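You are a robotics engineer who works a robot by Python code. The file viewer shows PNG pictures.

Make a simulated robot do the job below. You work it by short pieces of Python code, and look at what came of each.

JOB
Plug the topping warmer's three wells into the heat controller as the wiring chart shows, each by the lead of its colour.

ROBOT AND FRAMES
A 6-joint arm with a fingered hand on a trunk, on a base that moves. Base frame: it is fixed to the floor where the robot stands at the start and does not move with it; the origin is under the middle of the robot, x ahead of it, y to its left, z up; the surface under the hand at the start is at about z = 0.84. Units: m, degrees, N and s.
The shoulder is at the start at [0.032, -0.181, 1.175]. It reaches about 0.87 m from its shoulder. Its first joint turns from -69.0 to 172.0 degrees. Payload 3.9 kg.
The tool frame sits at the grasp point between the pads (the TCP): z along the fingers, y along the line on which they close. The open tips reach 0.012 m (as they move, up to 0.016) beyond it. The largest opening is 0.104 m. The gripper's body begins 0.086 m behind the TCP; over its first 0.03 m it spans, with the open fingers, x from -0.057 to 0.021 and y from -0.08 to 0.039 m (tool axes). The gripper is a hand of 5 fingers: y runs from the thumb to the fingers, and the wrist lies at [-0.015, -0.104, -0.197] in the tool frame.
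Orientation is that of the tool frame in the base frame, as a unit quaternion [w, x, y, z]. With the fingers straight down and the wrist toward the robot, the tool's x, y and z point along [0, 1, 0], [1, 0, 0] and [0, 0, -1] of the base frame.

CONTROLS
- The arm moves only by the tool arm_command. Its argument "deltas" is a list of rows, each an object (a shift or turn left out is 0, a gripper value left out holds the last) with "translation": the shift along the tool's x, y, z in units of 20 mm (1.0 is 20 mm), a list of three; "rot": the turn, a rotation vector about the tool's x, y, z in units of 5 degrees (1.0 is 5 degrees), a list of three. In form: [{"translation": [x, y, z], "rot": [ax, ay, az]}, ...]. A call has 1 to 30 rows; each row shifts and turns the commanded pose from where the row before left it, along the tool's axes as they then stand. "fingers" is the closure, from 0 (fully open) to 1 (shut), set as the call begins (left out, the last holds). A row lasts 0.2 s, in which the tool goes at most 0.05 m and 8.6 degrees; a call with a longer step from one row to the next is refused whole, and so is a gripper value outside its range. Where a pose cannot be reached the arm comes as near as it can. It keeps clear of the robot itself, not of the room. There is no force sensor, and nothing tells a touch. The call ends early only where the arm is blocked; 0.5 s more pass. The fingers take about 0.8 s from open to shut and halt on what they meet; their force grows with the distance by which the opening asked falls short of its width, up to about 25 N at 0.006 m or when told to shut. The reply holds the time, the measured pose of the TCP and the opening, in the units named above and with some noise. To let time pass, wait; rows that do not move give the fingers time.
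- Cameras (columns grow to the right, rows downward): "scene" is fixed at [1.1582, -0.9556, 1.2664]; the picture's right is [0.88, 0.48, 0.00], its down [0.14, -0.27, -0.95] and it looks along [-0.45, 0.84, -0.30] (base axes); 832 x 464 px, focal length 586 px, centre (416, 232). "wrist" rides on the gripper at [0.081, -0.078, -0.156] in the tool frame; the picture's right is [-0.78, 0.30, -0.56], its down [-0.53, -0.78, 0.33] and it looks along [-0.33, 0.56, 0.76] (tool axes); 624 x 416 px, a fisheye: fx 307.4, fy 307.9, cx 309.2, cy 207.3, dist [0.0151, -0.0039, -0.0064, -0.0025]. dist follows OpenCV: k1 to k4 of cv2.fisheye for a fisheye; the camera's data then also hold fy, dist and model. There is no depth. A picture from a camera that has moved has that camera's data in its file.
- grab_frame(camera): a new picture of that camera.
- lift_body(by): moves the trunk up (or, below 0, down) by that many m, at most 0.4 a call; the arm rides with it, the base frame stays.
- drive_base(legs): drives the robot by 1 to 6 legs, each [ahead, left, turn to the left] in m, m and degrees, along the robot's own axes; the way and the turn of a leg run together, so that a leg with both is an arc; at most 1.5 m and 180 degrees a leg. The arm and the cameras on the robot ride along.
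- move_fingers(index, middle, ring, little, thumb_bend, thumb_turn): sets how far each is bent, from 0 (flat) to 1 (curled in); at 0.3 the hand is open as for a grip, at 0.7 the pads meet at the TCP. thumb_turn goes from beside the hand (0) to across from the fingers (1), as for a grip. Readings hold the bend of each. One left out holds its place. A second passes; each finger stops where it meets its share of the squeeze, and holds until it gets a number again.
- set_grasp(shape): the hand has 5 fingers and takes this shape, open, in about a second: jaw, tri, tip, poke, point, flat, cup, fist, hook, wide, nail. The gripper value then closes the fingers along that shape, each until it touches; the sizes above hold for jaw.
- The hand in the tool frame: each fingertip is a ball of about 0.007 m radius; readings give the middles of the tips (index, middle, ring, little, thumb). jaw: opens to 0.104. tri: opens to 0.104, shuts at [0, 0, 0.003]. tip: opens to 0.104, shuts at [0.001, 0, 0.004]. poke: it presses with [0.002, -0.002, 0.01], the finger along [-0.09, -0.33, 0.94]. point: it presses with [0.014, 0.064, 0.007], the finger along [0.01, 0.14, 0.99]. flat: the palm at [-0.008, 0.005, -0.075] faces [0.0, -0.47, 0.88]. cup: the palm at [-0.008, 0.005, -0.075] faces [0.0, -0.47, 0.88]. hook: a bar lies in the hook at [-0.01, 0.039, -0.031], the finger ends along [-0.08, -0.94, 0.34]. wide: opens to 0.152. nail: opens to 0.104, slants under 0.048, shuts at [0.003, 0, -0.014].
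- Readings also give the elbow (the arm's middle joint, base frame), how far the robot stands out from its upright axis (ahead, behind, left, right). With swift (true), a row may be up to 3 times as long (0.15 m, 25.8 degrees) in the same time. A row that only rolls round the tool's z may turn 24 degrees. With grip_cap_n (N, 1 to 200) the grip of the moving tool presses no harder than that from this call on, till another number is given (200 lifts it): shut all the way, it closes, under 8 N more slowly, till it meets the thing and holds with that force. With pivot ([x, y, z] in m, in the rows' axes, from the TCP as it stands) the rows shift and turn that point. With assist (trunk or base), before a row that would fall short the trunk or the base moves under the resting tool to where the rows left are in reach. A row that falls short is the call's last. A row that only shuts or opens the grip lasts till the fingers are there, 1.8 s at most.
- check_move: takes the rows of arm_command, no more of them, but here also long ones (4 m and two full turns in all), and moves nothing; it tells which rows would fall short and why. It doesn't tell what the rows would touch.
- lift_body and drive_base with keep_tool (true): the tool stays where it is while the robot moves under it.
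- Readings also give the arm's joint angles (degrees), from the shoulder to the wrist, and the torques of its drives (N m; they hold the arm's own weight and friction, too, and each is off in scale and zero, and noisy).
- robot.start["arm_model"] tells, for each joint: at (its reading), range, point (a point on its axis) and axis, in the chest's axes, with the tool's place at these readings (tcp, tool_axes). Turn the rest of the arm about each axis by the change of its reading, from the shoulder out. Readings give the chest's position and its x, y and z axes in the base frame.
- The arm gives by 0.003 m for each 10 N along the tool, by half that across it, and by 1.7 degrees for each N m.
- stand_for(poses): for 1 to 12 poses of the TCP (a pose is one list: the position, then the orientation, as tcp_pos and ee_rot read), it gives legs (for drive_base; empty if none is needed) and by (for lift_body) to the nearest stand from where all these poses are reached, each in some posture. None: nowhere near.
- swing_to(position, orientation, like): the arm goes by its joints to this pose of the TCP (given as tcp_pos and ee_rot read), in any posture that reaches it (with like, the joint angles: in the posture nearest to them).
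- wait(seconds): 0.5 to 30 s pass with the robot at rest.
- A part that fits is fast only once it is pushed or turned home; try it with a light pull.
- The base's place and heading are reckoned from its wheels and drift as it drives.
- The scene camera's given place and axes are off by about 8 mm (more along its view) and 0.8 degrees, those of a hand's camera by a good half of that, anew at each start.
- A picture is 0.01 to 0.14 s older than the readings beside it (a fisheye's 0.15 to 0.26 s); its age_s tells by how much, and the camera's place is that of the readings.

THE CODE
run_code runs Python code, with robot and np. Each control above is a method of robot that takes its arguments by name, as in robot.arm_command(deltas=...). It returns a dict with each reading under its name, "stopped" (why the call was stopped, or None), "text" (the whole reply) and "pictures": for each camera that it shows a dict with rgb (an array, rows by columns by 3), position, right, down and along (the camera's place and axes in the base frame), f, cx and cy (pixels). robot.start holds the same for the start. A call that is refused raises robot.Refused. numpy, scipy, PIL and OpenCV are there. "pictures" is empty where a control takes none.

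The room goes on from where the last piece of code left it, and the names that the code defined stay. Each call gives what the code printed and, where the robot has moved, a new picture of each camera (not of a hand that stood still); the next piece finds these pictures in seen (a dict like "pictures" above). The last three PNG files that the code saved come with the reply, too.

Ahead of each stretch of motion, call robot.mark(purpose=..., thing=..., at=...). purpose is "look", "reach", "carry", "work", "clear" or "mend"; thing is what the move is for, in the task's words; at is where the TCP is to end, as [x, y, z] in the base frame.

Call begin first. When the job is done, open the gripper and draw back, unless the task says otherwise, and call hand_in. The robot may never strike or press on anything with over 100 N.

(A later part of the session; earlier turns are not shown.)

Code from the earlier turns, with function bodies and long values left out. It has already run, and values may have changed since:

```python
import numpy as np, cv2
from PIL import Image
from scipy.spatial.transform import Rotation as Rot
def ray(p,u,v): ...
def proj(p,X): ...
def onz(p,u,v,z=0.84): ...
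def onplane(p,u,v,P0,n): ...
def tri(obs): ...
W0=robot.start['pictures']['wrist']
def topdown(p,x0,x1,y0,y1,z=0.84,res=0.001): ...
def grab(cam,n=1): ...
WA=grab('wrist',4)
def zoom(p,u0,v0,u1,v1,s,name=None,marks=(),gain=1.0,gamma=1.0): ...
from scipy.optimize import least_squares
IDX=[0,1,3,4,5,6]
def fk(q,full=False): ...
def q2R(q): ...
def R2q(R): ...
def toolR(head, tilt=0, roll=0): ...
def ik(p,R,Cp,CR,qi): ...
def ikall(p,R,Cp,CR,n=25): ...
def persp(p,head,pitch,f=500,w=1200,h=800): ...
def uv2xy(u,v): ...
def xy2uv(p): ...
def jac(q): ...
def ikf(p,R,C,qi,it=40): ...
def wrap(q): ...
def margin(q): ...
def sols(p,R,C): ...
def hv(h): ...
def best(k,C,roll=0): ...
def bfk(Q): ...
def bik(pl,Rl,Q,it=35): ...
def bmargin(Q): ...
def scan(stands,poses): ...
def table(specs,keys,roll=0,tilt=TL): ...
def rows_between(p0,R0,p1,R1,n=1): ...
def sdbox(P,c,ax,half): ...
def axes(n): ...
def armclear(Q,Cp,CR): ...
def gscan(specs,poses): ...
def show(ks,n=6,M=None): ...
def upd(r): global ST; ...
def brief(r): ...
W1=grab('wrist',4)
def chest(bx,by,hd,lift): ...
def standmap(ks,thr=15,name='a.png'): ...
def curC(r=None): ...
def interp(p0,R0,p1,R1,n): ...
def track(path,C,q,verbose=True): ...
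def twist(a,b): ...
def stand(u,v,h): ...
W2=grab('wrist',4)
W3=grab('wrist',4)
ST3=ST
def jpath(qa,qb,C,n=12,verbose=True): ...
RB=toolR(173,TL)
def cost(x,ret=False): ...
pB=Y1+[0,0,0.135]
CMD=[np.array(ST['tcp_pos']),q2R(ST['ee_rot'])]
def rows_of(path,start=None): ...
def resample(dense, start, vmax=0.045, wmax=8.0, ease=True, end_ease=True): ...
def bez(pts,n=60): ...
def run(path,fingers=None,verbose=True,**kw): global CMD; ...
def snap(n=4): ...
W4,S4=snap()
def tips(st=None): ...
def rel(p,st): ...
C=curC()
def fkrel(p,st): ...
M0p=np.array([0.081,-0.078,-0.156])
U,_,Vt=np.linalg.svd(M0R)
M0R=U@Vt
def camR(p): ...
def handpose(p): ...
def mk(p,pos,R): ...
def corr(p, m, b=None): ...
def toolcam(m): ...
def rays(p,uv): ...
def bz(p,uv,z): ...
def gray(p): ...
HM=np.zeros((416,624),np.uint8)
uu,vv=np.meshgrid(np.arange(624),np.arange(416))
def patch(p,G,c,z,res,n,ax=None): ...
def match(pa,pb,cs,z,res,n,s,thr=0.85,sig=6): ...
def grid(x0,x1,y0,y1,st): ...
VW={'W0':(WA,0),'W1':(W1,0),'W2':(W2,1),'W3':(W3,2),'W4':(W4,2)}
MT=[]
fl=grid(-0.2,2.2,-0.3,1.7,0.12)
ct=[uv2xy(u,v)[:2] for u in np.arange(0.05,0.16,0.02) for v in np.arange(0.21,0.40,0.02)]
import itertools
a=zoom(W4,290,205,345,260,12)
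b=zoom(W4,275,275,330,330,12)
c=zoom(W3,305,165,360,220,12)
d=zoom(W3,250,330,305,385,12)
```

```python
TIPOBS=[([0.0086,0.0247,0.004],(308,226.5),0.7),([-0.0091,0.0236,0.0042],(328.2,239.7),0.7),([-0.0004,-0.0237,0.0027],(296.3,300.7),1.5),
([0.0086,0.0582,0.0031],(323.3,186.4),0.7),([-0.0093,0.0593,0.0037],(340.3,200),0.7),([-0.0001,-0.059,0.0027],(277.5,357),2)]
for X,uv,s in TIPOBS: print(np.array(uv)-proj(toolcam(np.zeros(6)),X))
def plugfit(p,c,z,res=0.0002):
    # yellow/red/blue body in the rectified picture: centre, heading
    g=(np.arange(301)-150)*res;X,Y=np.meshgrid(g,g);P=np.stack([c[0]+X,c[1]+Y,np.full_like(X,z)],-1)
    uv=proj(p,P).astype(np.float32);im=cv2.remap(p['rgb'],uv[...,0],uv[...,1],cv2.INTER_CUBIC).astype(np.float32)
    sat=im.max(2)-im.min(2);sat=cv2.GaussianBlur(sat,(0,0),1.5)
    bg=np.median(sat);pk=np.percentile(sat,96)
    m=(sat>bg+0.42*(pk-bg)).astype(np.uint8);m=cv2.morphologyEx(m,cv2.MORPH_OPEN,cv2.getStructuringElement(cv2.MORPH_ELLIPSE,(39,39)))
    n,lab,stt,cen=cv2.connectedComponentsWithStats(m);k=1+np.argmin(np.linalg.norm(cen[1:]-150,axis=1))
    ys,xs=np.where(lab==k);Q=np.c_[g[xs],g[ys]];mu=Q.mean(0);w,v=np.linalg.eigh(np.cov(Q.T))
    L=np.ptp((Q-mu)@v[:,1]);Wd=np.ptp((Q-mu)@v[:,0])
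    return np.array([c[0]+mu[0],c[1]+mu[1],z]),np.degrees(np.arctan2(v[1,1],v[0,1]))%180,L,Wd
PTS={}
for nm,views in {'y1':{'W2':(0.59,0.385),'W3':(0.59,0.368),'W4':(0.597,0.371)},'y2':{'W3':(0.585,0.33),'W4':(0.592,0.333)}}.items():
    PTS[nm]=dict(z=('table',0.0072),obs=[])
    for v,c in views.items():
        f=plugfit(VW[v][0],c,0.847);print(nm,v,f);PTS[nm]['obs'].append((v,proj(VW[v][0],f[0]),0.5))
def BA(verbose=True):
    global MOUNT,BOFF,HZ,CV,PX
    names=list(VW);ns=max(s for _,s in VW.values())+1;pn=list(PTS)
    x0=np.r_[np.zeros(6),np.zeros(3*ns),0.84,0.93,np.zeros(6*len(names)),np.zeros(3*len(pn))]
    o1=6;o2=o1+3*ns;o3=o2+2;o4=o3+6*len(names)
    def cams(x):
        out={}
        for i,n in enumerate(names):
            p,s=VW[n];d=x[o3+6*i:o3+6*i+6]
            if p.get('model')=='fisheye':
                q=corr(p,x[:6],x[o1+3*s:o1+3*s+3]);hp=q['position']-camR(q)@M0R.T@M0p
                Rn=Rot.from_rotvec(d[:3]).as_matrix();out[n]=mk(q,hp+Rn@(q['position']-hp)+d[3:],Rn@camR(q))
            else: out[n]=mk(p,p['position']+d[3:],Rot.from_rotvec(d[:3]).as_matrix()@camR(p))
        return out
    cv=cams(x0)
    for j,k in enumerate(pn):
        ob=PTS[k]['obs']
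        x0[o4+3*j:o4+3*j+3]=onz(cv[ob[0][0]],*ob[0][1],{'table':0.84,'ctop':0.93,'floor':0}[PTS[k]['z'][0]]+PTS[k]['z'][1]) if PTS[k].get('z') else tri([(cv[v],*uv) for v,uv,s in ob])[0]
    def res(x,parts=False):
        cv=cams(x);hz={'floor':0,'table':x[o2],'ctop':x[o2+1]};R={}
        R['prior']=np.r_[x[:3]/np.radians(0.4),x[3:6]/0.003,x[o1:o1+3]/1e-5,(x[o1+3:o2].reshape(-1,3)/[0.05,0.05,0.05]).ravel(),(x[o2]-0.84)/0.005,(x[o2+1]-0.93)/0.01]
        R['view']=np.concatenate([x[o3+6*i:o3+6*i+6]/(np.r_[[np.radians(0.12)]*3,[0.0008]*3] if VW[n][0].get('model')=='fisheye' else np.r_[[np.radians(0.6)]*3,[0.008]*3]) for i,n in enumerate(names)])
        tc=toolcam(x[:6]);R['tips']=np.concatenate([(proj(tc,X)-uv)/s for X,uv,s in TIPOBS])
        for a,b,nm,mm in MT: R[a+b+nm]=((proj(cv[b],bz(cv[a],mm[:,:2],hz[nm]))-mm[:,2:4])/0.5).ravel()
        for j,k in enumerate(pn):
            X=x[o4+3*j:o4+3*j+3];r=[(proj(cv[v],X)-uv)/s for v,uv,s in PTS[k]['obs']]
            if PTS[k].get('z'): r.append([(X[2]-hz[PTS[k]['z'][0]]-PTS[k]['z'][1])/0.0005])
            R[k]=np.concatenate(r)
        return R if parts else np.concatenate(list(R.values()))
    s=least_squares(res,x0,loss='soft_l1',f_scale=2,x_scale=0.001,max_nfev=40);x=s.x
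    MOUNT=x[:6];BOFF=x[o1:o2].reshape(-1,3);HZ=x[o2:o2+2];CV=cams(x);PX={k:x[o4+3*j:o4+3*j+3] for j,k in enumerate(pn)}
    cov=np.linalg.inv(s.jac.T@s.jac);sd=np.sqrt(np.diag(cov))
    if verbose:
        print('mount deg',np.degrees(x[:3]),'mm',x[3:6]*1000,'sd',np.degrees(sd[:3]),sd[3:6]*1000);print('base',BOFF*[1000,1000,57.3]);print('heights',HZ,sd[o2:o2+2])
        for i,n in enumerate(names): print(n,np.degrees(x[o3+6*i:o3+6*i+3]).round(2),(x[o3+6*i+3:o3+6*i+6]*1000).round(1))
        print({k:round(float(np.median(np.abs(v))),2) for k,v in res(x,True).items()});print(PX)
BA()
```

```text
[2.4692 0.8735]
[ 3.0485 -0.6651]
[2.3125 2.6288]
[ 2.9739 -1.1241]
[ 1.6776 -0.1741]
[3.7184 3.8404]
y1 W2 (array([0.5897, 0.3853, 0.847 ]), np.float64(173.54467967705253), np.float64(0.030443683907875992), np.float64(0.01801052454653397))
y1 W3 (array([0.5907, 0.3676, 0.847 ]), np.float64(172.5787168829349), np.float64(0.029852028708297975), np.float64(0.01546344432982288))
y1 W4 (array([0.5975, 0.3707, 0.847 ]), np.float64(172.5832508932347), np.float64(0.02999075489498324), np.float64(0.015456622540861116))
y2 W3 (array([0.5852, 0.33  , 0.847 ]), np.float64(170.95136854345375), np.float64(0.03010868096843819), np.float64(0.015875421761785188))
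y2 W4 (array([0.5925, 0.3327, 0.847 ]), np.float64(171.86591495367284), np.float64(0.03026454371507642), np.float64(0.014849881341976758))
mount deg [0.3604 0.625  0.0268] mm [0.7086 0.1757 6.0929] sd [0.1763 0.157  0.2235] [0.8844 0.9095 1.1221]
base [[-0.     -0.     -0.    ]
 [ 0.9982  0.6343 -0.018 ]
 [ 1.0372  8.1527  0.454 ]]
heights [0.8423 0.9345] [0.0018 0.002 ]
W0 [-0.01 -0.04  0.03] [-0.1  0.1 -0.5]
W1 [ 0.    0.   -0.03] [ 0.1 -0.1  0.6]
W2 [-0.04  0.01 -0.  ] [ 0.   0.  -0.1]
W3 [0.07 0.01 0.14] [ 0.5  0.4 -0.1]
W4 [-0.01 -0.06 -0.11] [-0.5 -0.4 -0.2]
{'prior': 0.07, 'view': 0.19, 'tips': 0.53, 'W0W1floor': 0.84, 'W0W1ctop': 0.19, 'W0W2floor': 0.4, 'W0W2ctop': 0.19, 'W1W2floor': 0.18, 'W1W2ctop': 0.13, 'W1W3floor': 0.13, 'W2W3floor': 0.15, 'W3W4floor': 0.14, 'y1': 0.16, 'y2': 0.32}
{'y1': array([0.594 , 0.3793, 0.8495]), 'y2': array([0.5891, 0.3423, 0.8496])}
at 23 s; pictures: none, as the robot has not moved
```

```python
TL=8;RP=0.0072;ZT=0.8423
def cw(p): return corr(p,MOUNT)
y1,h1,L,Wd=plugfit(cw(W4),(0.594,0.371),ZT+RP);print(y1,h1,L,Wd)
hp,hR=handpose(W4);print('hand-cmd',hp-CMD[0],np.degrees(Rot.from_matrix(hR@CMD[1].T).as_rotvec()))
BACK=0.003   # TCP behind the middle of the plug body
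def grasp_pose(c,h,zt,dz=0): return np.array([c[0],c[1],zt+0.0124+dz])-BACK*hv(h),toolR(h,TL)
def line(p,R,vmax=0.045,wmax=8.0,start=None):
    s=start or CMD;return resample(interp(s[0],s[1],np.array(p),R,20),s,vmax,wmax)
def chk(path,show=True,C=None,q=None):
    C=C or curC();qs=track(path,C,np.radians(ST['joint angles']) if q is None else q,False)
    n=len(qs);ac=armclear(qs,np.tile(C[0],(n,1)),np.tile(C[1],(n,1,1)));a,b,_,_=bfk(qs)
    e=np.linalg.norm(a@C[1].T+C[0]-np.array([x[0] for x in path]),axis=1)
    print('n',n,'min margin %.0f arm clear %.3f ik err %.4f'%(bmargin(qs).min(),ac.min(),e.max()),'end',np.degrees(qs[-1][IDX]).round());return qs
gp,gR=grasp_pose(y1,h1,ZT)
chk(line(gp,gR))
robot.mark(purpose='reach',thing='yellow lead, first plug',at=gp.tolist())
r=run(line(gp+[0,0,0.03]-(hp-CMD[0]),gR,0.03),fingers=0.78)
W5,S5=snap();hp,hR=handpose(W5);print('hand-cmd',hp-CMD[0],np.degrees(Rot.from_matrix(hR@CMD[1].T).as_rotvec()));print(r['fingertips'])
def htips(p):
    hp,hR=handpose(p);return np.array(p['st']['fingertips'])@hR.T+hp
zoom(W5,220,210,380,350,8,'a.png',marks=proj(cw(W5),np.r_[htips(W5),[y1]]))
```

```text
[0.5965 0.3726 0.8495] 172.51361337683213 0.02938963146868622 0.01517148111395145
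hand-cmd [-0.0015  0.0019  0.0017] [-0.0377 -0.0483 -0.0995]
n 5 min margin 28 arm clear 0.055 ik err 0.0001 end [   9.   19.   80. -126.   74.  124.]
t 25.0 stop None tcp [0.5999 0.3701 0.8837] err mm [-1.  -0.2  0.7] rot err [-0.04 -0.07  0.36] open 0.0229
   joints [8.8, 20.9, 0.0, 85.7, -125.5, 77.8, 127.6] tq [10.39, 5.57, 0.45, 6.55, 1.29, -0.27, 0.08]
hand-cmd [-0.0028  0.0014  0.0007] [0.0316 0.045  0.3281]
[[0.0084, 0.0189, 0.0046], [-0.0096, 0.0192, 0.0044], [-0.0253, -0.0066, -0.0554], [-0.0363, -0.0076, -0.0619], [-0.0001, -0.0202, 0.0022]]
at 25 s; pictures: scene, wrist, a.png
```

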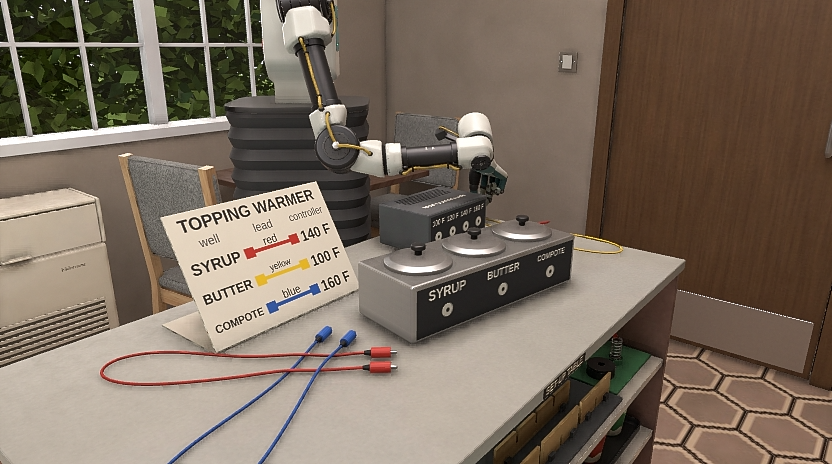

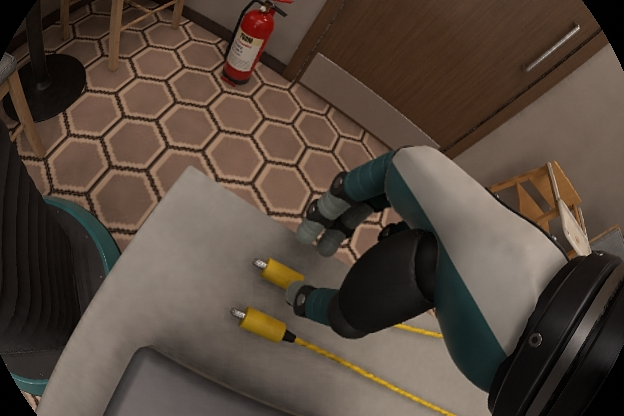

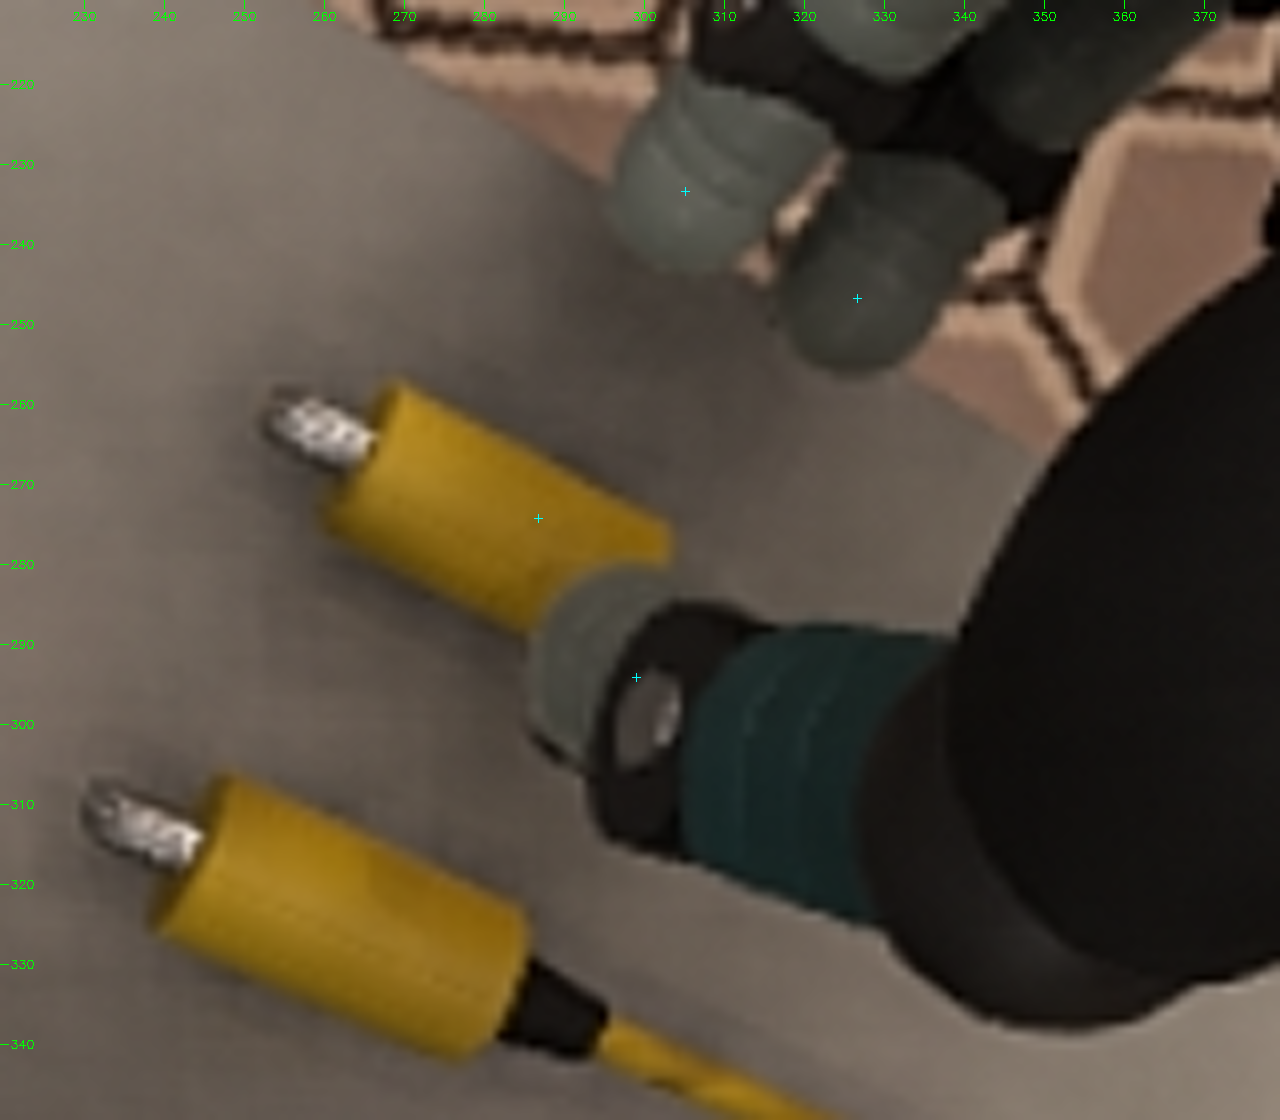

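```python
from scipy.ndimage import map_coordinates
PL,PD=0.029,0.0143
def plugR(h,pitch=0,roll=0): return Rot.from_euler('ZYX',[h,-pitch,roll],degrees=True).as_matrix()
def verts(c,R,L=None,D=None):
    L=L or PL;D=D or PD;a=np.radians(22.5+45*np.arange(8));r=D/2/np.cos(np.radians(22.5))
    V=np.array([[x,r*np.cos(t),r*np.sin(t)] for x in(-L/2,L/2) for t in a]);return V@R.T+c
def colness(p,col):
    im=p['rgb'].astype(np.float32);r,g,b=im[...,0],im[...,1],im[...,2]
    return {'y':(r+g)/2-b,'r':r-(g+b)/2,'b':b-(r+g)/2}[col]
def edges(p,col,V,occ=None,w=3.0,step=1.5):
    F=colness(p,col);uv=proj(p,V);hull=cv2.convexHull(uv.astype(np.float32),returnPoints=False).ravel();cen=uv.mean(0);out=[]
    t=np.arange(-w-1,w+1.01,0.25)
    for i,j in zip(hull,np.roll(hull,-1)):
        a,b=uv[i],uv[j];l=np.linalg.norm(b-a)
        if l<1e-3:continue
        n=np.array([b[1]-a[1],a[0]-b[0]])/l;n*=np.sign(n@(a-cen));k=max(1,int(l/step))
        for s in(np.arange(k)+0.5)/k:
            x=a+(b-a)*s
            if occ is not None and occ(x): continue
            pr=map_coordinates(F,[x[1]+t*n[1],x[0]+t*n[0]],order=1,mode='nearest');g=pr[:-8]-pr[8:];m=g.argmax()
            if g[m]<22 or m in(0,len(g)-1):continue
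            lo=max(0,m-2);hi=min(len(pr),m+11);seg=pr[lo:hi];half=(seg[0]+seg[-1])/2
            z=np.where((seg[:-1]>=half)&(seg[1:]<half))[0]
            if len(z)==0:continue
            z=z[0];d=t[lo+z]+0.25*(seg[z]-half)/(seg[z]-seg[z+1]);out.append((i,j,s,n,x+d*n))
    return out
def eres(p,V,E):
    if not E: return np.zeros(0)
    uv=proj(p,V);i=np.array([e[0] for e in E]);j=np.array([e[1] for e in E]);s=np.array([e[2] for e in E])[:,None]
    return (((uv[i]*(1-s)+uv[j]*s)-np.array([e[4] for e in E]))*np.array([e[3] for e in E])).sum(1)
def fitplug(cams,col,x0,sig,occs=None,verbose=True,w0=4):
    # x: cx,cy,cz,head,pitch,roll,L,D ; sig: prior widths
    x0=np.array(x0,float);sig=np.array(sig,float);x=x0.copy();occs=occs or [None]*len(cams)
    mkV=lambda x:verts(x[:3],plugR(*x[3:6]),x[6],x[7])
    for it in range(6):
        Es=[edges(p,col,mkV(x),o,(w0 if it<3 else 2)*(1 if p.get('model') else 0.7)) for p,o in zip(cams,occs)]
        f=lambda d:np.concatenate([eres(p,mkV(x0+d*sig),E)/0.5 for p,E in zip(cams,Es)]+[d])
        s=least_squares(f,(x-x0)/sig,loss='soft_l1');x=x0+s.x*sig
    sd=np.sqrt(np.diag(np.linalg.inv(s.jac.T@s.jac)))*sig
    if verbose: print('fit',x,'sd',sd,[(len(E),round(float(np.sqrt(np.mean(eres(p,mkV(x),E)**2))),2)) for p,E in zip(cams,Es) if E])
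    return x
def overlay(p,x,s=10,half=45,extra=(),gamma=1.0,cen=None):
    R=plugR(*x[3:6]);V=verts(x[:3],R,x[6],x[7]);uv=proj(p,V);c=(uv.mean(0) if cen is None else np.array(cen)).round().astype(int)
    h,w=p['rgb'].shape[:2];u0=int(np.clip(c[0]-half,0,w-2*half));v0=int(np.clip(c[1]-half,0,h-2*half))
    tip=x[:3]+R[:,0]*(x[6]/2+PIN)
    o=zoom(p,u0,v0,u0+2*half,v0+2*half,s,marks=list(proj(p,np.array([tip,tip-0.0023*R[:,0]]+list(extra)))),gamma=gamma)
    hull=cv2.convexHull(uv.astype(np.float32))[:,0]
    cv2.polylines(o,[((hull-[u0,v0]+0.5)*s*8).astype(np.int32)],True,(0,255,0),1,cv2.LINE_AA,3);return o
PIN=0.009
def thumbocc(p,r=15.5):
    tc=toolcam(MOUNT);t=proj(tc,np.array(p['st']['fingertips'][4]));
    def f(x):
        d=x-t;s=np.clip(d@np.array([0.93,0.37]),0,150);return np.linalg.norm(d-s*np.array([0.93,0.37]))<r+0.25*s or x[0]>337 and x[1]>235
    return f
fx={}
for nm,c,h in(('y1',(0.5955,0.372),172.5),('y2',(0.5905,0.3345),171.5)):
    for vn,p in(('W4',W4),('W5',W5)):
        print(nm,vn,end=' ');fx[nm,vn]=fitplug([cw(p)],'y',[*c,ZT+RP,h,0,0,PL,PD],[.01,.01,1e-5,5,.01,.01,.002,.002],[thumbocc(p)])
    print(nm,'both',end=' ');fitplug([cw(W4),cw(W5)],'y',[*c,ZT+RP,h,0,0,PL,PD],[.01,.01,.01,5,.01,.01,.002,.002],[thumbocc(W4),thumbocc(W5)])
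Image.fromarray(np.hstack([overlay(cw(W5),fx['y1','W5'],9),overlay(cw(W5),fx['y2','W5'],9)])).save('a.png')
```

```text
y1 W4 fit [  0.5962   0.3724   0.8495 172.0684  -0.       0.       0.0258   0.0131] sd [0.0002 0.0001 0.     0.7026 0.01   0.01   0.0003 0.0002] [(52, 0.25)]
y1 W5 fit [  0.5937   0.3703   0.8495 171.68    -0.0001   0.       0.0258   0.0131] sd [0.0002 0.0001 0.     0.527  0.01   0.01   0.0004 0.0001] [(53, 0.4)]
y1 both fit [  0.5989   0.375    0.836  171.7399   0.0001  -0.       0.0284   0.0138] sd [0.0002 0.0002 0.0007 0.4127 0.01   0.01   0.0003 0.0001] [(51, 0.47), (51, 0.4)]
y2 W4 fit [  0.5911   0.3353   0.8495 171.8382  -0.       0.       0.0258   0.0133] sd [0.0002 0.0001 0.     0.6379 0.01   0.01   0.0003 0.0002] [(50, 0.23)]
y2 W5 fit [  0.5887   0.3333   0.8495 171.9783  -0.       0.       0.0254   0.0133] sd [0.0001 0.     0.     0.3827 0.01   0.01   0.0002 0.0001] [(76, 0.33)]
y2 both fit [  0.5956   0.3367   0.8279 171.9507   0.      -0.       0.0281   0.0147] sd [0.0003 0.0001 0.001  0.3369 0.01   0.01   0.0002 0.0001] [(54, 0.58), (75, 0.37)]
at 25 s; pictures: a.png
```

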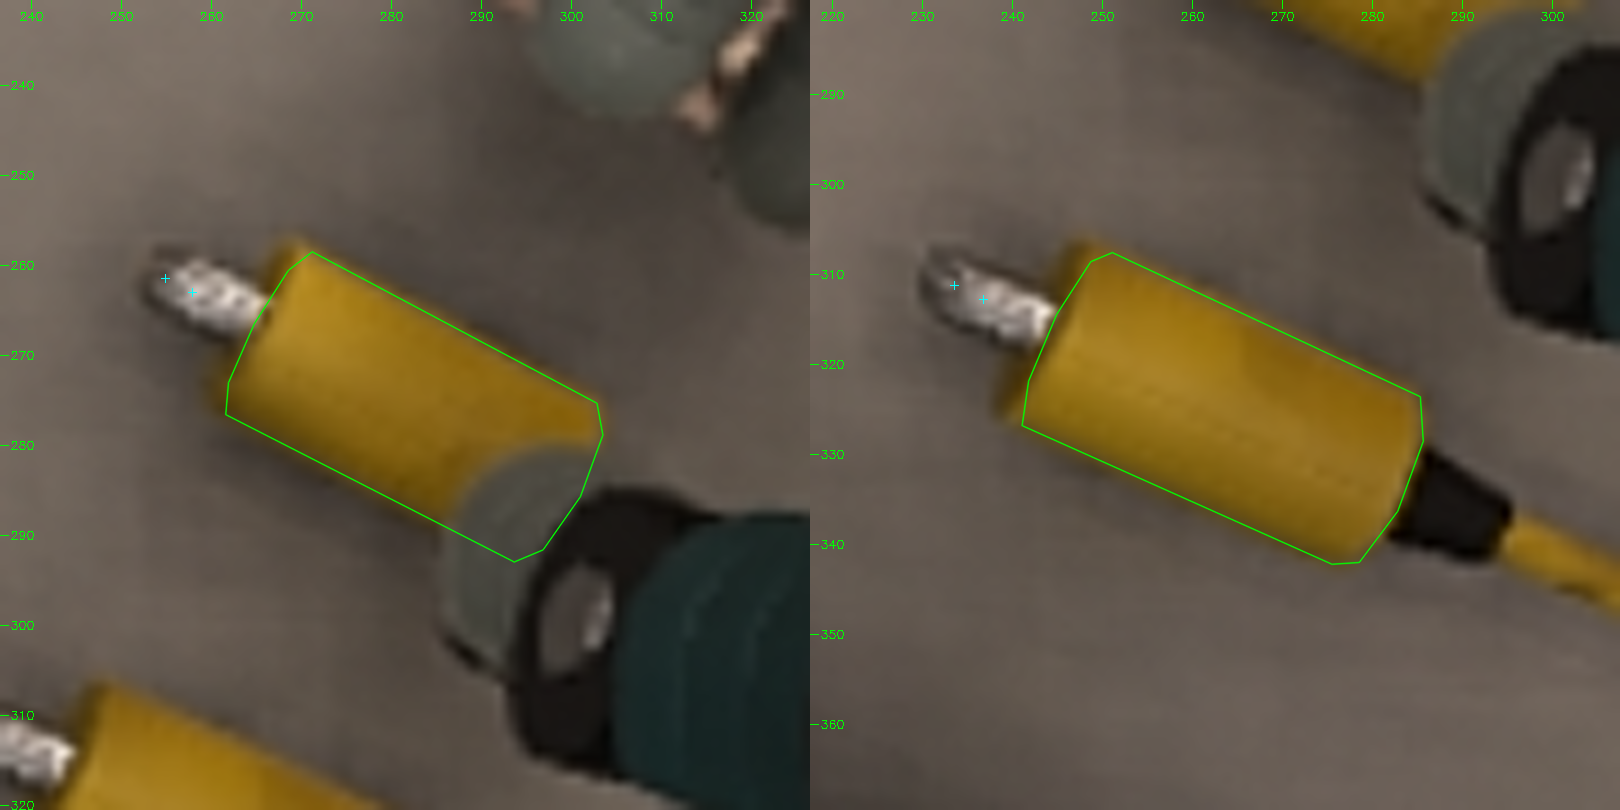

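```python
for i in range(3):
    r=upd(robot.wait(seconds=0.5));w=grab('wrist',1);hp,hR=handpose(w)
    sh=cv2.phaseCorrelate(gray(w)[40:200,60:280],gray(W5)[40:200,60:280])[0]
    print('tcp-cmd',((np.array(r['tcp_pos'])-CMD[0])*1000).round(1),np.degrees(Rot.from_matrix(q2R(r['ee_rot'])@CMD[1].T).as_rotvec()).round(2),'hand-cmd',((hp-CMD[0])*1000).round(1),np.degrees(Rot.from_matrix(hR@CMD[1].T).as_rotvec()).round(2),np.round(sh,2),r['joint torques'])
```

```text
tcp-cmd [-0.9 -0.3  0.8] [-0.04 -0.07  0.36] hand-cmd [-2.8  1.4  0.7] [0.03 0.04 0.33] [0.55 0.08] [9.72, 5.16, 0.23, 6.43, 1.46, -0.3, 0.06]
tcp-cmd [-0.8 -0.3  0.8] [-0.04 -0.07  0.36] hand-cmd [-2.7  1.4  0.8] [0.02 0.03 0.32] [0.56 0.09] [9.54, 4.95, 0.4, 6.54, 1.37, -0.28, 0.02]
tcp-cmd [-0.9 -0.3  0.8] [-0.04 -0.07  0.36] hand-cmd [-2.7  1.4  0.8] [0.03 0.04 0.32] [0.56 0.08] [10.03, 4.28, 0.52, 5.72, 1.34, -0.26, 0.05]
at 27 s; pictures: scene, wrist
```

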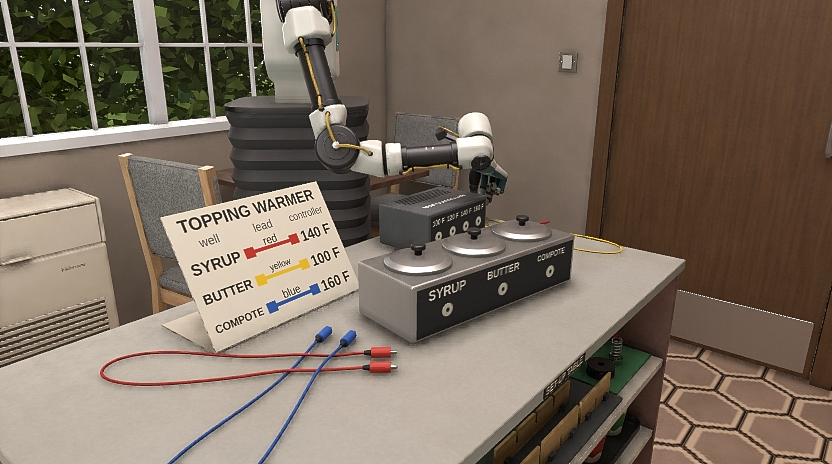

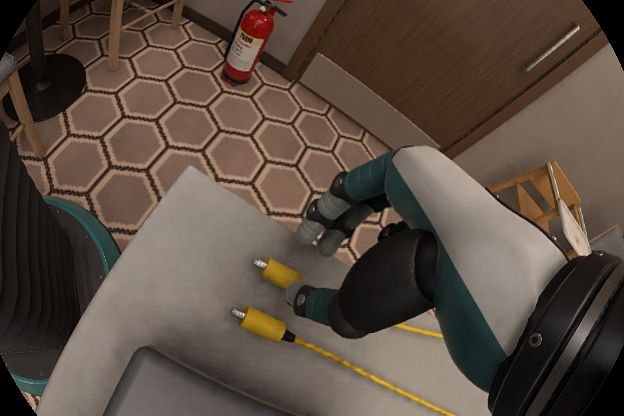

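```python
def colness(p,col):
    im=p['rgb'].astype(np.float32);r,g,b=im[...,0],im[...,1],im[...,2]
    s={'y':(r+g)/2-b,'r':r-(g+b)/2,'b':b-(r+g)/2}[col]
    lum={'y':(r+g)/2,'r':r,'b':b}[col]
    return 110*s/(lum*0.75+35)
def fuse(p,cmd=None):
    # hand pose as the mean of the camera's reading, the TCP reading and the command
    hp,hR=handpose(p);st=p['st'];ps=[hp,np.array(st['tcp_pos'])];Rs=[hR,q2R(st['ee_rot'])]
    if cmd is not None: ps.append(cmd[0])
    hp=np.mean(ps,0);hR=Rot.from_matrix(Rs).mean().as_matrix()
    return mk(p,hp+hR@M0p,hR@M0R)
WA['st']=robot.start;W3['st']=ST3
F4=fuse(W4,(pB,RB));F5=fuse(W5,CMD);F3=fuse(W3);F0=fuse(WA)
VW.update({'W0':(F0,0),'W3':(F3,2),'W4':(F4,2),'W5':(F5,2)})
def addmatches(b,others,kinds=('floor','ctop')):
    for a in others:
        for nm,cs,z,res,n,s in(('floor',fl,0,0.004,22,8),('ctop',ct,HZ[1],0.0007,16,10)):
            if nm not in kinds: continue
            ca=CV[a] if a in CV else corr(VW[a][0],MOUNT,BOFF[VW[a][1]]);cb=CV[b] if b in CV else corr(VW[b][0],MOUNT,BOFF[VW[b][1]])
            mm=match(ca,cb,cs,z,res,n,s)
            if len(mm)>=3: MT.append((a,b,nm,mm));print(a,b,nm,len(mm),np.median(mm[:,4:6],0),mm[:,4:6].std(0))
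addmatches('W5',['W3','W4'])
for nm,c,h in(('y1',(0.5955,0.372),172),('y2',(0.5905,0.3345),172)):
    PTS[nm]['obs']=[]
    for vn in('W2','W3','W4','W5'):
        if vn=='W2' and nm=='y2':continue
        p=cw(VW[vn][0]);c0=plugfit(p,np.array(c)+([-0.003,0.008] if vn=='W2' else 0),ZT+RP)[0] if vn!='W5' else np.array(c)-[0.002,0.001]
        print(nm,vn,end=' ');x=fitplug([p],'y',[*c0[:2],ZT+RP,h,0,0,PL,PD],[.01,.01,1e-5,5,.01,.01,.002,.002],[thumbocc(p) if vn=='W5' else None]);fx[nm,vn]=x
        PTS[nm]['obs'].append((vn,proj(p,x[:3]),0.3))
TIPOBS+=[([0.0084,0.0189,0.0046],(305.6,233.5),0.8),([-0.0096,0.0192,0.0044],(326.5,246.6),0.8),([-0.0001,-0.0202,0.0022],(298.3,293.3),1.5)]
BA()
Image.fromarray(np.hstack([overlay(cw(F5),fx['y1','W5'],9),overlay(cw(F5),fx['y2','W5'],9)])).save('a.png')
```

```text
W3 W5 floor 25 [-0.0033 -0.0037] [0.0005 0.0006]
W4 W5 floor 68 [-0.0036 -0.0031] [0.0007 0.0012]
y1 W2 fit [  0.5925   0.3782   0.8495 172.5574   0.      -0.       0.0285   0.0144] sd [0.0004 0.0002 0.     1.4414 0.01   0.01   0.0008 0.0003] [(34, 0.32)]
y1 W3 fit [  0.5951   0.3708   0.8495 171.4449   0.      -0.       0.0283   0.0138] sd [0.0003 0.0002 0.     1.2566 0.01   0.01   0.0006 0.0003] [(34, 0.31)]
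y1 W4 fit [  0.5966   0.3707   0.8495 171.8246   0.      -0.       0.0278   0.0138] sd [0.0002 0.0001 0.     0.656  0.01   0.01   0.0004 0.0002] [(54, 0.38)]
y1 W5 fit [  0.5945   0.3694   0.8495 171.4382  -0.0001   0.       0.0264   0.0136] sd [0.0002 0.0001 0.     0.5003 0.01   0.01   0.0003 0.0001] [(57, 0.46)]
y2 W3 fit [  0.5898   0.3335   0.8495 172.2355   0.      -0.       0.0285   0.0137] sd [0.0003 0.0002 0.     1.3157 0.01   0.01   0.0006 0.0003] [(34, 0.32)]
y2 W4 fit [  0.5915   0.3337   0.8495 171.8404   0.       0.       0.0278   0.014 ] sd [0.0002 0.0001 0.     0.5973 0.01   0.01   0.0003 0.0002] [(57, 0.38)]
y2 W5 fit [  0.5898   0.3322   0.8495 172.1135  -0.       0.       0.0271   0.0137] sd [0.0001 0.0001 0.     0.3678 0.01   0.01   0.0003 0.0001] [(79, 0.55)]
mount deg [ 0.3525  0.6396 -0.0114] mm [ 0.9046 -0.0473  5.8302] sd [0.1573 0.1472 0.2076] [0.801  0.7874 1.0202]
base [[-0.     -0.     -0.    ]
 [ 1.0615 -0.0515 -0.0227]
 [ 0.9052  9.4107  0.451 ]]
heights [0.8411 0.9351] [0.0014 0.0019]
W0 [ 0.02 -0.11  0.03] [-0.2  0.7 -0.5]
W1 [ 0.01  0.01 -0.03] [ 0.2 -0.7  0.7]
W2 [-0.02  0.02 -0.  ] [ 0. -0. -0.]
W3 [-0.03  0.04  0.13] [ 0.4  0.2 -0.3]
W4 [-0.02  0.   -0.05] [-1.2 -0.7  0.2]
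W5 [ 0.05 -0.04 -0.06] [ 0.6  0.5 -0.1]
{'prior': 0.03, 'view': 0.3, 'tips': 0.44, 'W0W1floor': 0.76, 'W0W1ctop': 0.2, 'W0W2floor': 0.36, 'W0W2ctop': 0.2, 'W1W2floor': 0.17, 'W1W2ctop': 0.13, 'W1W3floor': 0.12, 'W2W3floor': 0.14, 'W3W4floor': 0.16, 'W3W5floor': 0.07, 'W4W5floor': 0.07, 'y1': 0.13, 'y2': 0.23}
{'y1': array([0.5936, 0.3787, 0.8483]), 'y2': array([0.589 , 0.3413, 0.8483])}
at 27 s; pictures: a.png
```

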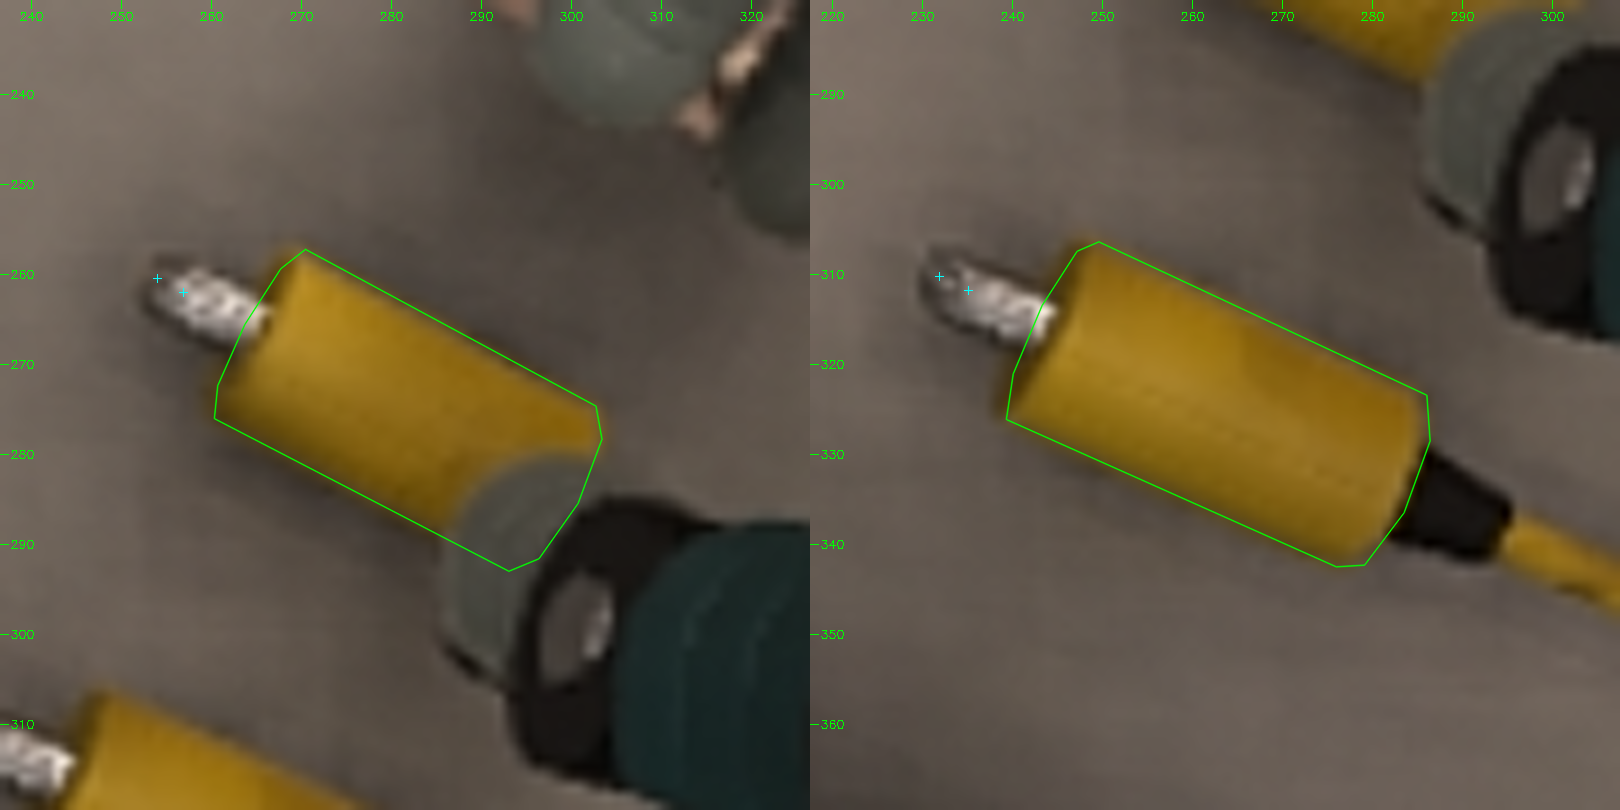

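```python
PL,PD,PIN,RP=0.028,0.014,0.010,0.007;ZT=0.8407
def hand_of(c):
    # hand pose from a corrected camera
    R=camR(c)@(M0R@Rot.from_rotvec(MOUNT[:3]).as_matrix()).T;return c['position']-R@(M0p+MOUNT[3:6]),R
c5=CV['W5'];x=fitplug([c5],'y',[*PX['y1'][:2],ZT+RP,172,0,0,PL,PD],[.01,.01,1e-5,5,.01,.01,1e-5,1e-5],[thumbocc(W5)])
hp,hR=hand_of(c5);gp,gR=grasp_pose(x[:3],172.3,ZT,-0.0005);print(hp,gp,gp-hp,np.degrees(Rot.from_matrix(gR@hR.T).as_rotvec()))
tp=CMD[0]+gp-hp;tR=gR@hR.T@CMD[1]
robot.mark(purpose='reach',thing='yellow lead, first plug',at=tp.tolist())
r=run(line(tp,tR,0.012));W6,S6=snap();print(r['fingertips'],r['bend'])
F6=fuse(W6,CMD);c6=corr(F6,MOUNT,BOFF[2])
x2=fitplug([c6],'y',[*PX['y2'][:2],ZT+RP,172,0,0,PL,PD],[.01,.01,1e-5,5,.01,.01,1e-5,1e-5],[thumbocc(W6)])
zoom(W6,230,200,370,340,8,'a.png',marks=proj(toolcam(MOUNT),np.array(r['fingertips'])))
```

```text
fit [  0.5944   0.3788   0.8477 171.3363  -0.0001  -0.       0.028    0.014 ] sd [0.0002 0.0001 0.     0.5143 0.01   0.01   0.     0.    ] [(59, 0.55)]
[0.5983 0.3797 0.8833] [0.5974 0.3784 0.8526] [-0.0009 -0.0014 -0.0307] [-0.0394  0.0571 -0.9539]
t 27.9 stop None tcp [0.6002 0.3674 0.853 ] err mm [ 0.2 -1.5  0.8] rot err [0.17 0.1  0.27] open 0.0232
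   joints [7.7, 19.9, 0.0, 81.3, -125.5, 73.9, 124.3] tq [10.08, 4.8, 0.69, 6.86, 1.3, -0.28, -0.01]
[[0.0084, 0.0189, 0.0046], [-0.0096, 0.0192, 0.0044], [-0.0253, -0.0066, -0.0554], [-0.0363, -0.0076, -0.0619], [-0.0001, -0.0202, 0.0022]] [0.61, 0.61, 0.95, 0.96, 0.61, 1.0]
fit [  0.5887   0.3412   0.8477 173.2779  -0.      -0.0001   0.028    0.014 ] sd [0.0001 0.     0.     0.361  0.01   0.01   0.     0.    ] [(72, 0.41)]
at 28 s; pictures: scene, wrist, a.png
```

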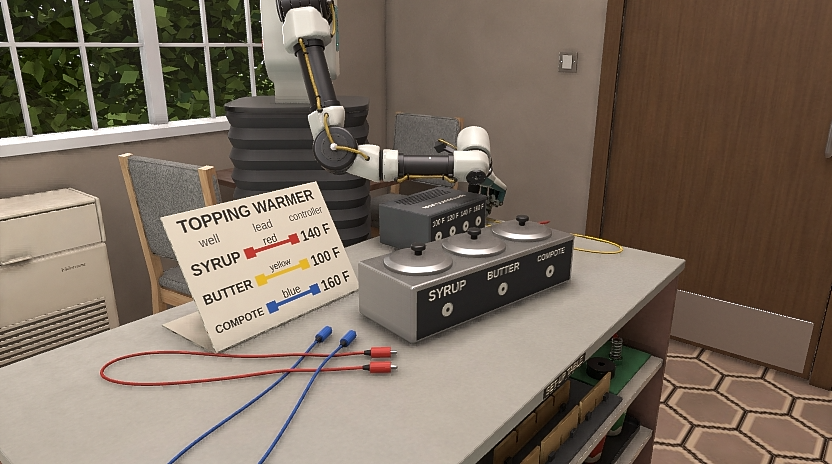

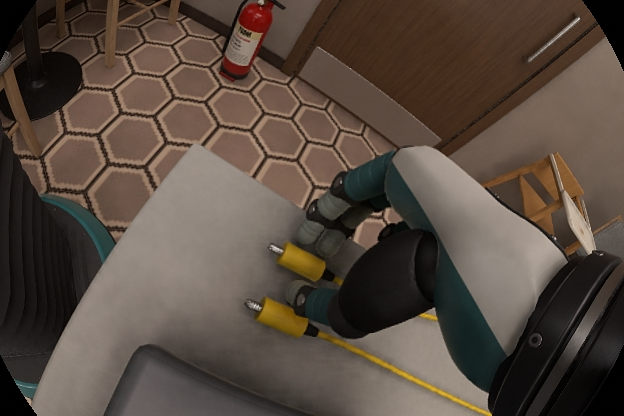

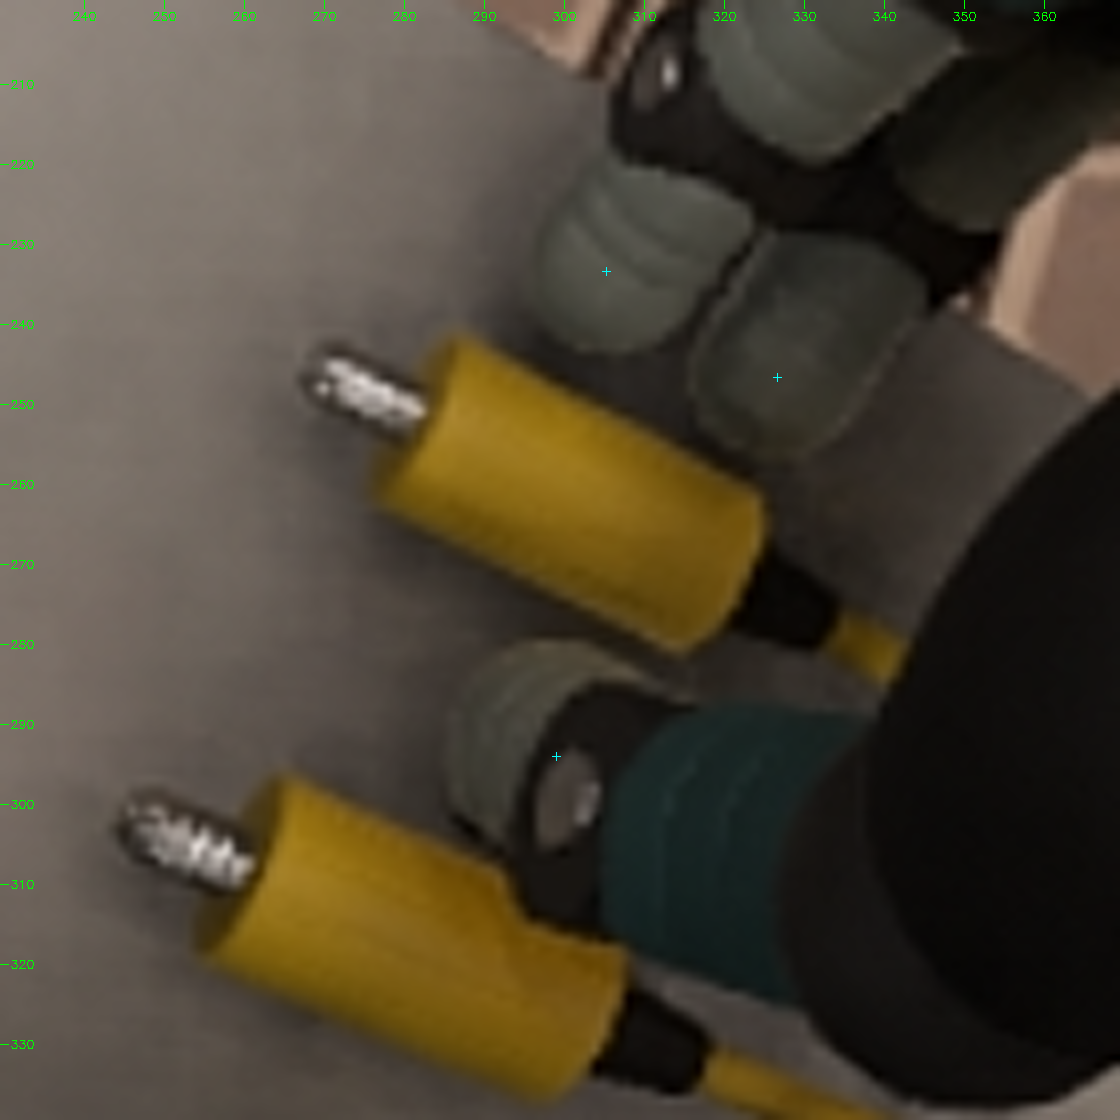

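```python
def handcam(p):
    # the wrist camera in a frame at the TCP that is level when the hand has its grasp tilt (x along the plug, z up)
    Rg=toolR(0,TL);return mk(p,Rg@(M0p+MOUNT[3:6]),Rg@M0R@Rot.from_rotvec(MOUNT[:3]).as_matrix())
def levtips(st): return np.array(st['fingertips'])@toolR(0,TL).T
hc=handcam(W6);print(levtips(ST))
xa=fitplug([hc],'y',[0.003,0,-0.005,0,0,0,PL,PD],[.01,.01,1e-5,5,.01,.01,.002,.002],[thumbocc(W6,13)])
xa=fitplug([hc],'y',[0.003,0,-0.005,0,0,0,PL,PD],[.01,.01,.01,5,.01,.01,1e-5,1e-5],[thumbocc(W6,13)])
VW['W6']=(F6,2);addmatches('W6',['W4','W5'])
for nm in('y1','y2'):
    x=fitplug([c6],'y',[*PX[nm][:2],ZT+RP,172,0,0,PL,PD],[.01,.01,1e-5,5,.01,.01,.002,.002],[thumbocc(W6,14)]);PTS[nm]['obs'].append(('W6',proj(c6,x[:3]),0.3));PTS[nm]['z']=('table',RP)
BA();print(hand_of(CV['W6'])[0],hand_of(CV['W5'])[0])
Image.fromarray(overlay(hc,xa,10)).save('a.png')
```

```text
[[ 0.009  -0.0189 -0.0034]
 [-0.0089 -0.0192 -0.0057]
 [-0.0328  0.0066  0.0513]
 [-0.0446  0.0076  0.0562]
 [ 0.0002  0.0202 -0.0022]]
fit [ 0.0047 -0.0006 -0.005   0.2772  0.     -0.      0.0277  0.0138] sd [0.0001 0.0001 0.     0.4043 0.01   0.01   0.0002 0.0001] [(79, 0.37)]
fit [ 0.004  -0.0016 -0.0072  0.3104  0.     -0.      0.028   0.014 ] sd [0.0003 0.0003 0.0007 0.4009 0.01   0.01   0.     0.    ] [(80, 0.39)]
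W4 W6 floor 62 [-0.0002 -0.    ] [0.0005 0.0006]
W5 W6 floor 67 [-0.0003  0.0001] [0.0033 0.0032]
fit [  0.5936   0.3784   0.8477 172.5071   0.      -0.       0.0278   0.0138] sd [0.0001 0.0001 0.     0.4037 0.01   0.01   0.0002 0.0001] [(79, 0.37)]
fit [  0.5887   0.3412   0.8477 172.6824   0.0001   0.       0.0277   0.0137] sd [0.0001 0.     0.     0.3556 0.01   0.01   0.0002 0.0001] [(76, 0.36)]
mount deg [ 0.3487  0.6303 -0.0006] mm [ 0.9552 -0.1112  5.6729] sd [0.1521 0.145  0.2048] [0.7846 0.7751 1.001 ]
base [[-0.     -0.     -0.    ]
 [ 1.0897 -0.0901 -0.024 ]
 [ 0.8232  9.7834  0.4298]]
heights [0.841  0.9352] [0.0013 0.0019]
W0 [ 0.02 -0.11  0.03] [-0.2  0.7 -0.5]
W1 [ 0.01  0.01 -0.03] [ 0.2 -0.7  0.7]
W2 [-0.02  0.02 -0.  ] [ 0.  -0.  -0.1]
W3 [-0.04  0.03  0.14] [ 0.4  0.3 -0.4]
W4 [-0.   -0.01 -0.04] [-1.2 -0.8  0. ]
W5 [ 0.07 -0.04 -0.04] [ 0.6  0.5 -0.6]
W6 [-0.03  0.02 -0.03] [ 0.  -0.   0.7]
{'prior': 0.04, 'view': 0.3, 'tips': 0.43, 'W0W1floor': 0.76, 'W0W1ctop': 0.2, 'W0W2floor': 0.36, 'W0W2ctop': 0.2, 'W1W2floor': 0.17, 'W1W2ctop': 0.13, 'W1W3floor': 0.12, 'W2W3floor': 0.14, 'W3W4floor': 0.16, 'W3W5floor': 0.06, 'W4W5floor': 0.06, 'W4W6floor': 0.05, 'W5W6floor': 0.06, 'y1': 0.19, 'y2': 0.27}
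{'y1': array([0.5937, 0.379 , 0.848 ]), 'y2': array([0.5889, 0.3416, 0.848 ])}
[0.5983 0.3775 0.8534] [0.5983 0.3802 0.8829]
at 28 s; pictures: a.png
```

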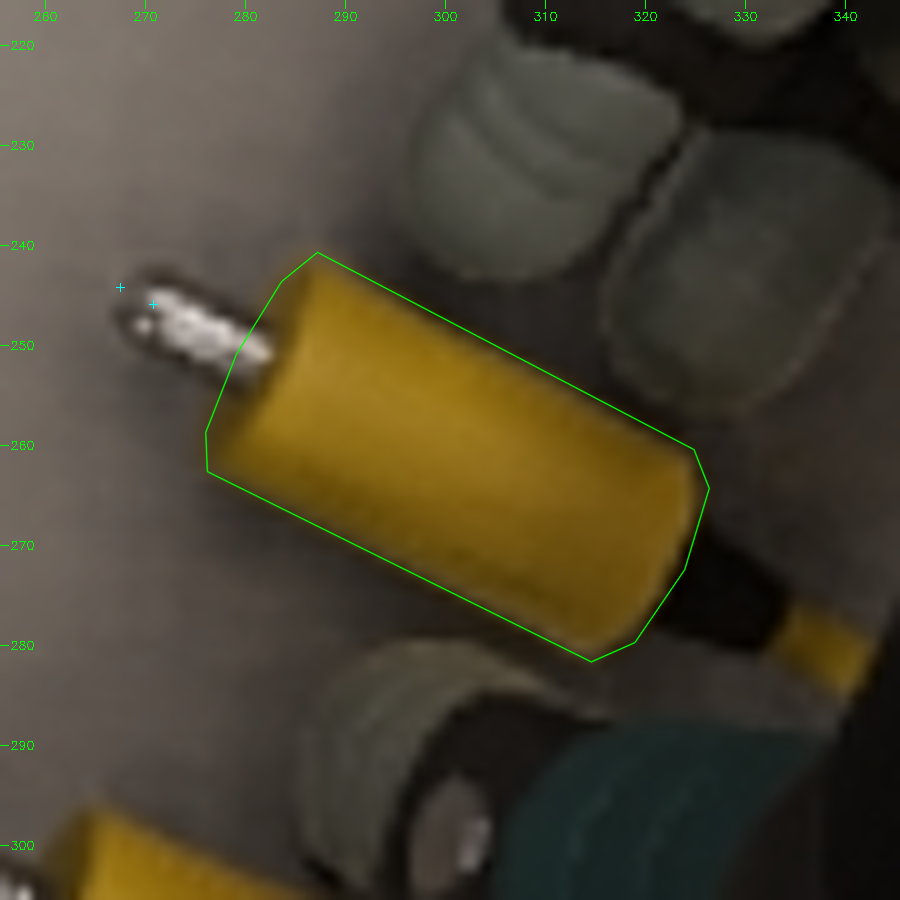

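```python
def step(d,n=2,R=None):
    R=CMD[1] if R is None else R;return interp(CMD[0],CMD[1],CMD[0]+np.array(d),R,n)
def hold(n): return [(CMD[0].copy(),CMD[1].copy())]*n
r=run(step(0.0016*hv(172.3)+[0,0,-0.0013],1));W7=grab('wrist',3);W7['st']=ST
r=run(hold(2),fingers=1.0);W8,S8=snap();print(r['fingertips'],r['bend'])
xs=[]
for w in(W7,W8):
    hc=handcam(w);xs.append(fitplug([hc],'y',[0.003,0,-0.005,0,0,0,PL,PD],[.01,.01,1e-5,5,.01,.01,.002,.002],[thumbocc(w,14)]))
    c=corr(fuse(w,CMD),MOUNT,BOFF[2]);fitplug([c],'y',[*PX['y2'][:2],ZT+RP,172,0,0,PL,PD],[.01,.01,1e-5,5,.01,.01,.002,.002],[thumbocc(w,14)]);print(hand_of(c)[0])
print(levtips(ST))
Image.fromarray(np.hstack([overlay(handcam(W7),xs[0],9),overlay(handcam(W8),xs[1],9)])).save('a.png')
```

```text
t 28.4 stop None tcp [0.5985 0.3689 0.853 ] err mm [ 0.1 -0.2  2.1] rot err [ 0.27 -0.03  0.26] open 0.0232
   joints [7.5, 19.8, 0.0, 81.7, -125.7, 73.8, 124.5] tq [8.98, 4.69, 0.31, 6.72, 1.26, -0.21, 0.03]
t 29.7 stop None tcp [0.5982 0.367  0.853 ] err mm [-0.2 -2.1  2.1] rot err [0.06 0.1  0.28] open 0.0094
   joints [7.5, 19.8, 0.0, 81.7, -125.7, 73.9, 124.5] tq [9.72, 4.52, 0.57, 6.19, 1.12, -0.11, 0.12]
[[0.007, 0.0106, 0.0031], [-0.0075, 0.0114, 0.0043], [-0.024, -0.0069, -0.0582], [-0.0365, -0.007, -0.0645], [0.0008, -0.0124, 0.0018]] [0.68, 0.67, 0.97, 0.99, 0.66, 1.0]
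fit [ 0.0043 -0.0006 -0.005   1.0156  0.0001  0.      0.0281  0.0136] sd [0.0001 0.0001 0.     0.3863 0.01   0.01   0.0002 0.0001] [(79, 0.35)]
fit [  0.5871   0.3422   0.8477 173.081    0.       0.       0.0279   0.0139] sd [0.0001 0.0001 0.     0.3497 0.01   0.01   0.0002 0.0001] [(77, 0.35)]
[0.5964 0.3786 0.8525]
fit [ 0.0025  0.0007 -0.005  -0.5276  0.      0.      0.0282  0.0135] sd [0.0001 0.0001 0.     0.5096 0.01   0.01   0.0003 0.0001] [(51, 0.34)]
fit [  0.5883   0.3415   0.8477 172.1545   0.0001   0.       0.028    0.0137] sd [0.0001 0.     0.     0.3279 0.01   0.01   0.0002 0.0001] [(87, 0.42)]
[0.596  0.3775 0.8524]
[[ 0.0074 -0.0106 -0.0021]
 [-0.0068 -0.0114 -0.0053]
 [-0.0319  0.0069  0.0543]
 [-0.0451  0.007   0.0588]
 [ 0.001   0.0124 -0.0017]]
at 30 s; pictures: scene, wrist, a.png
```

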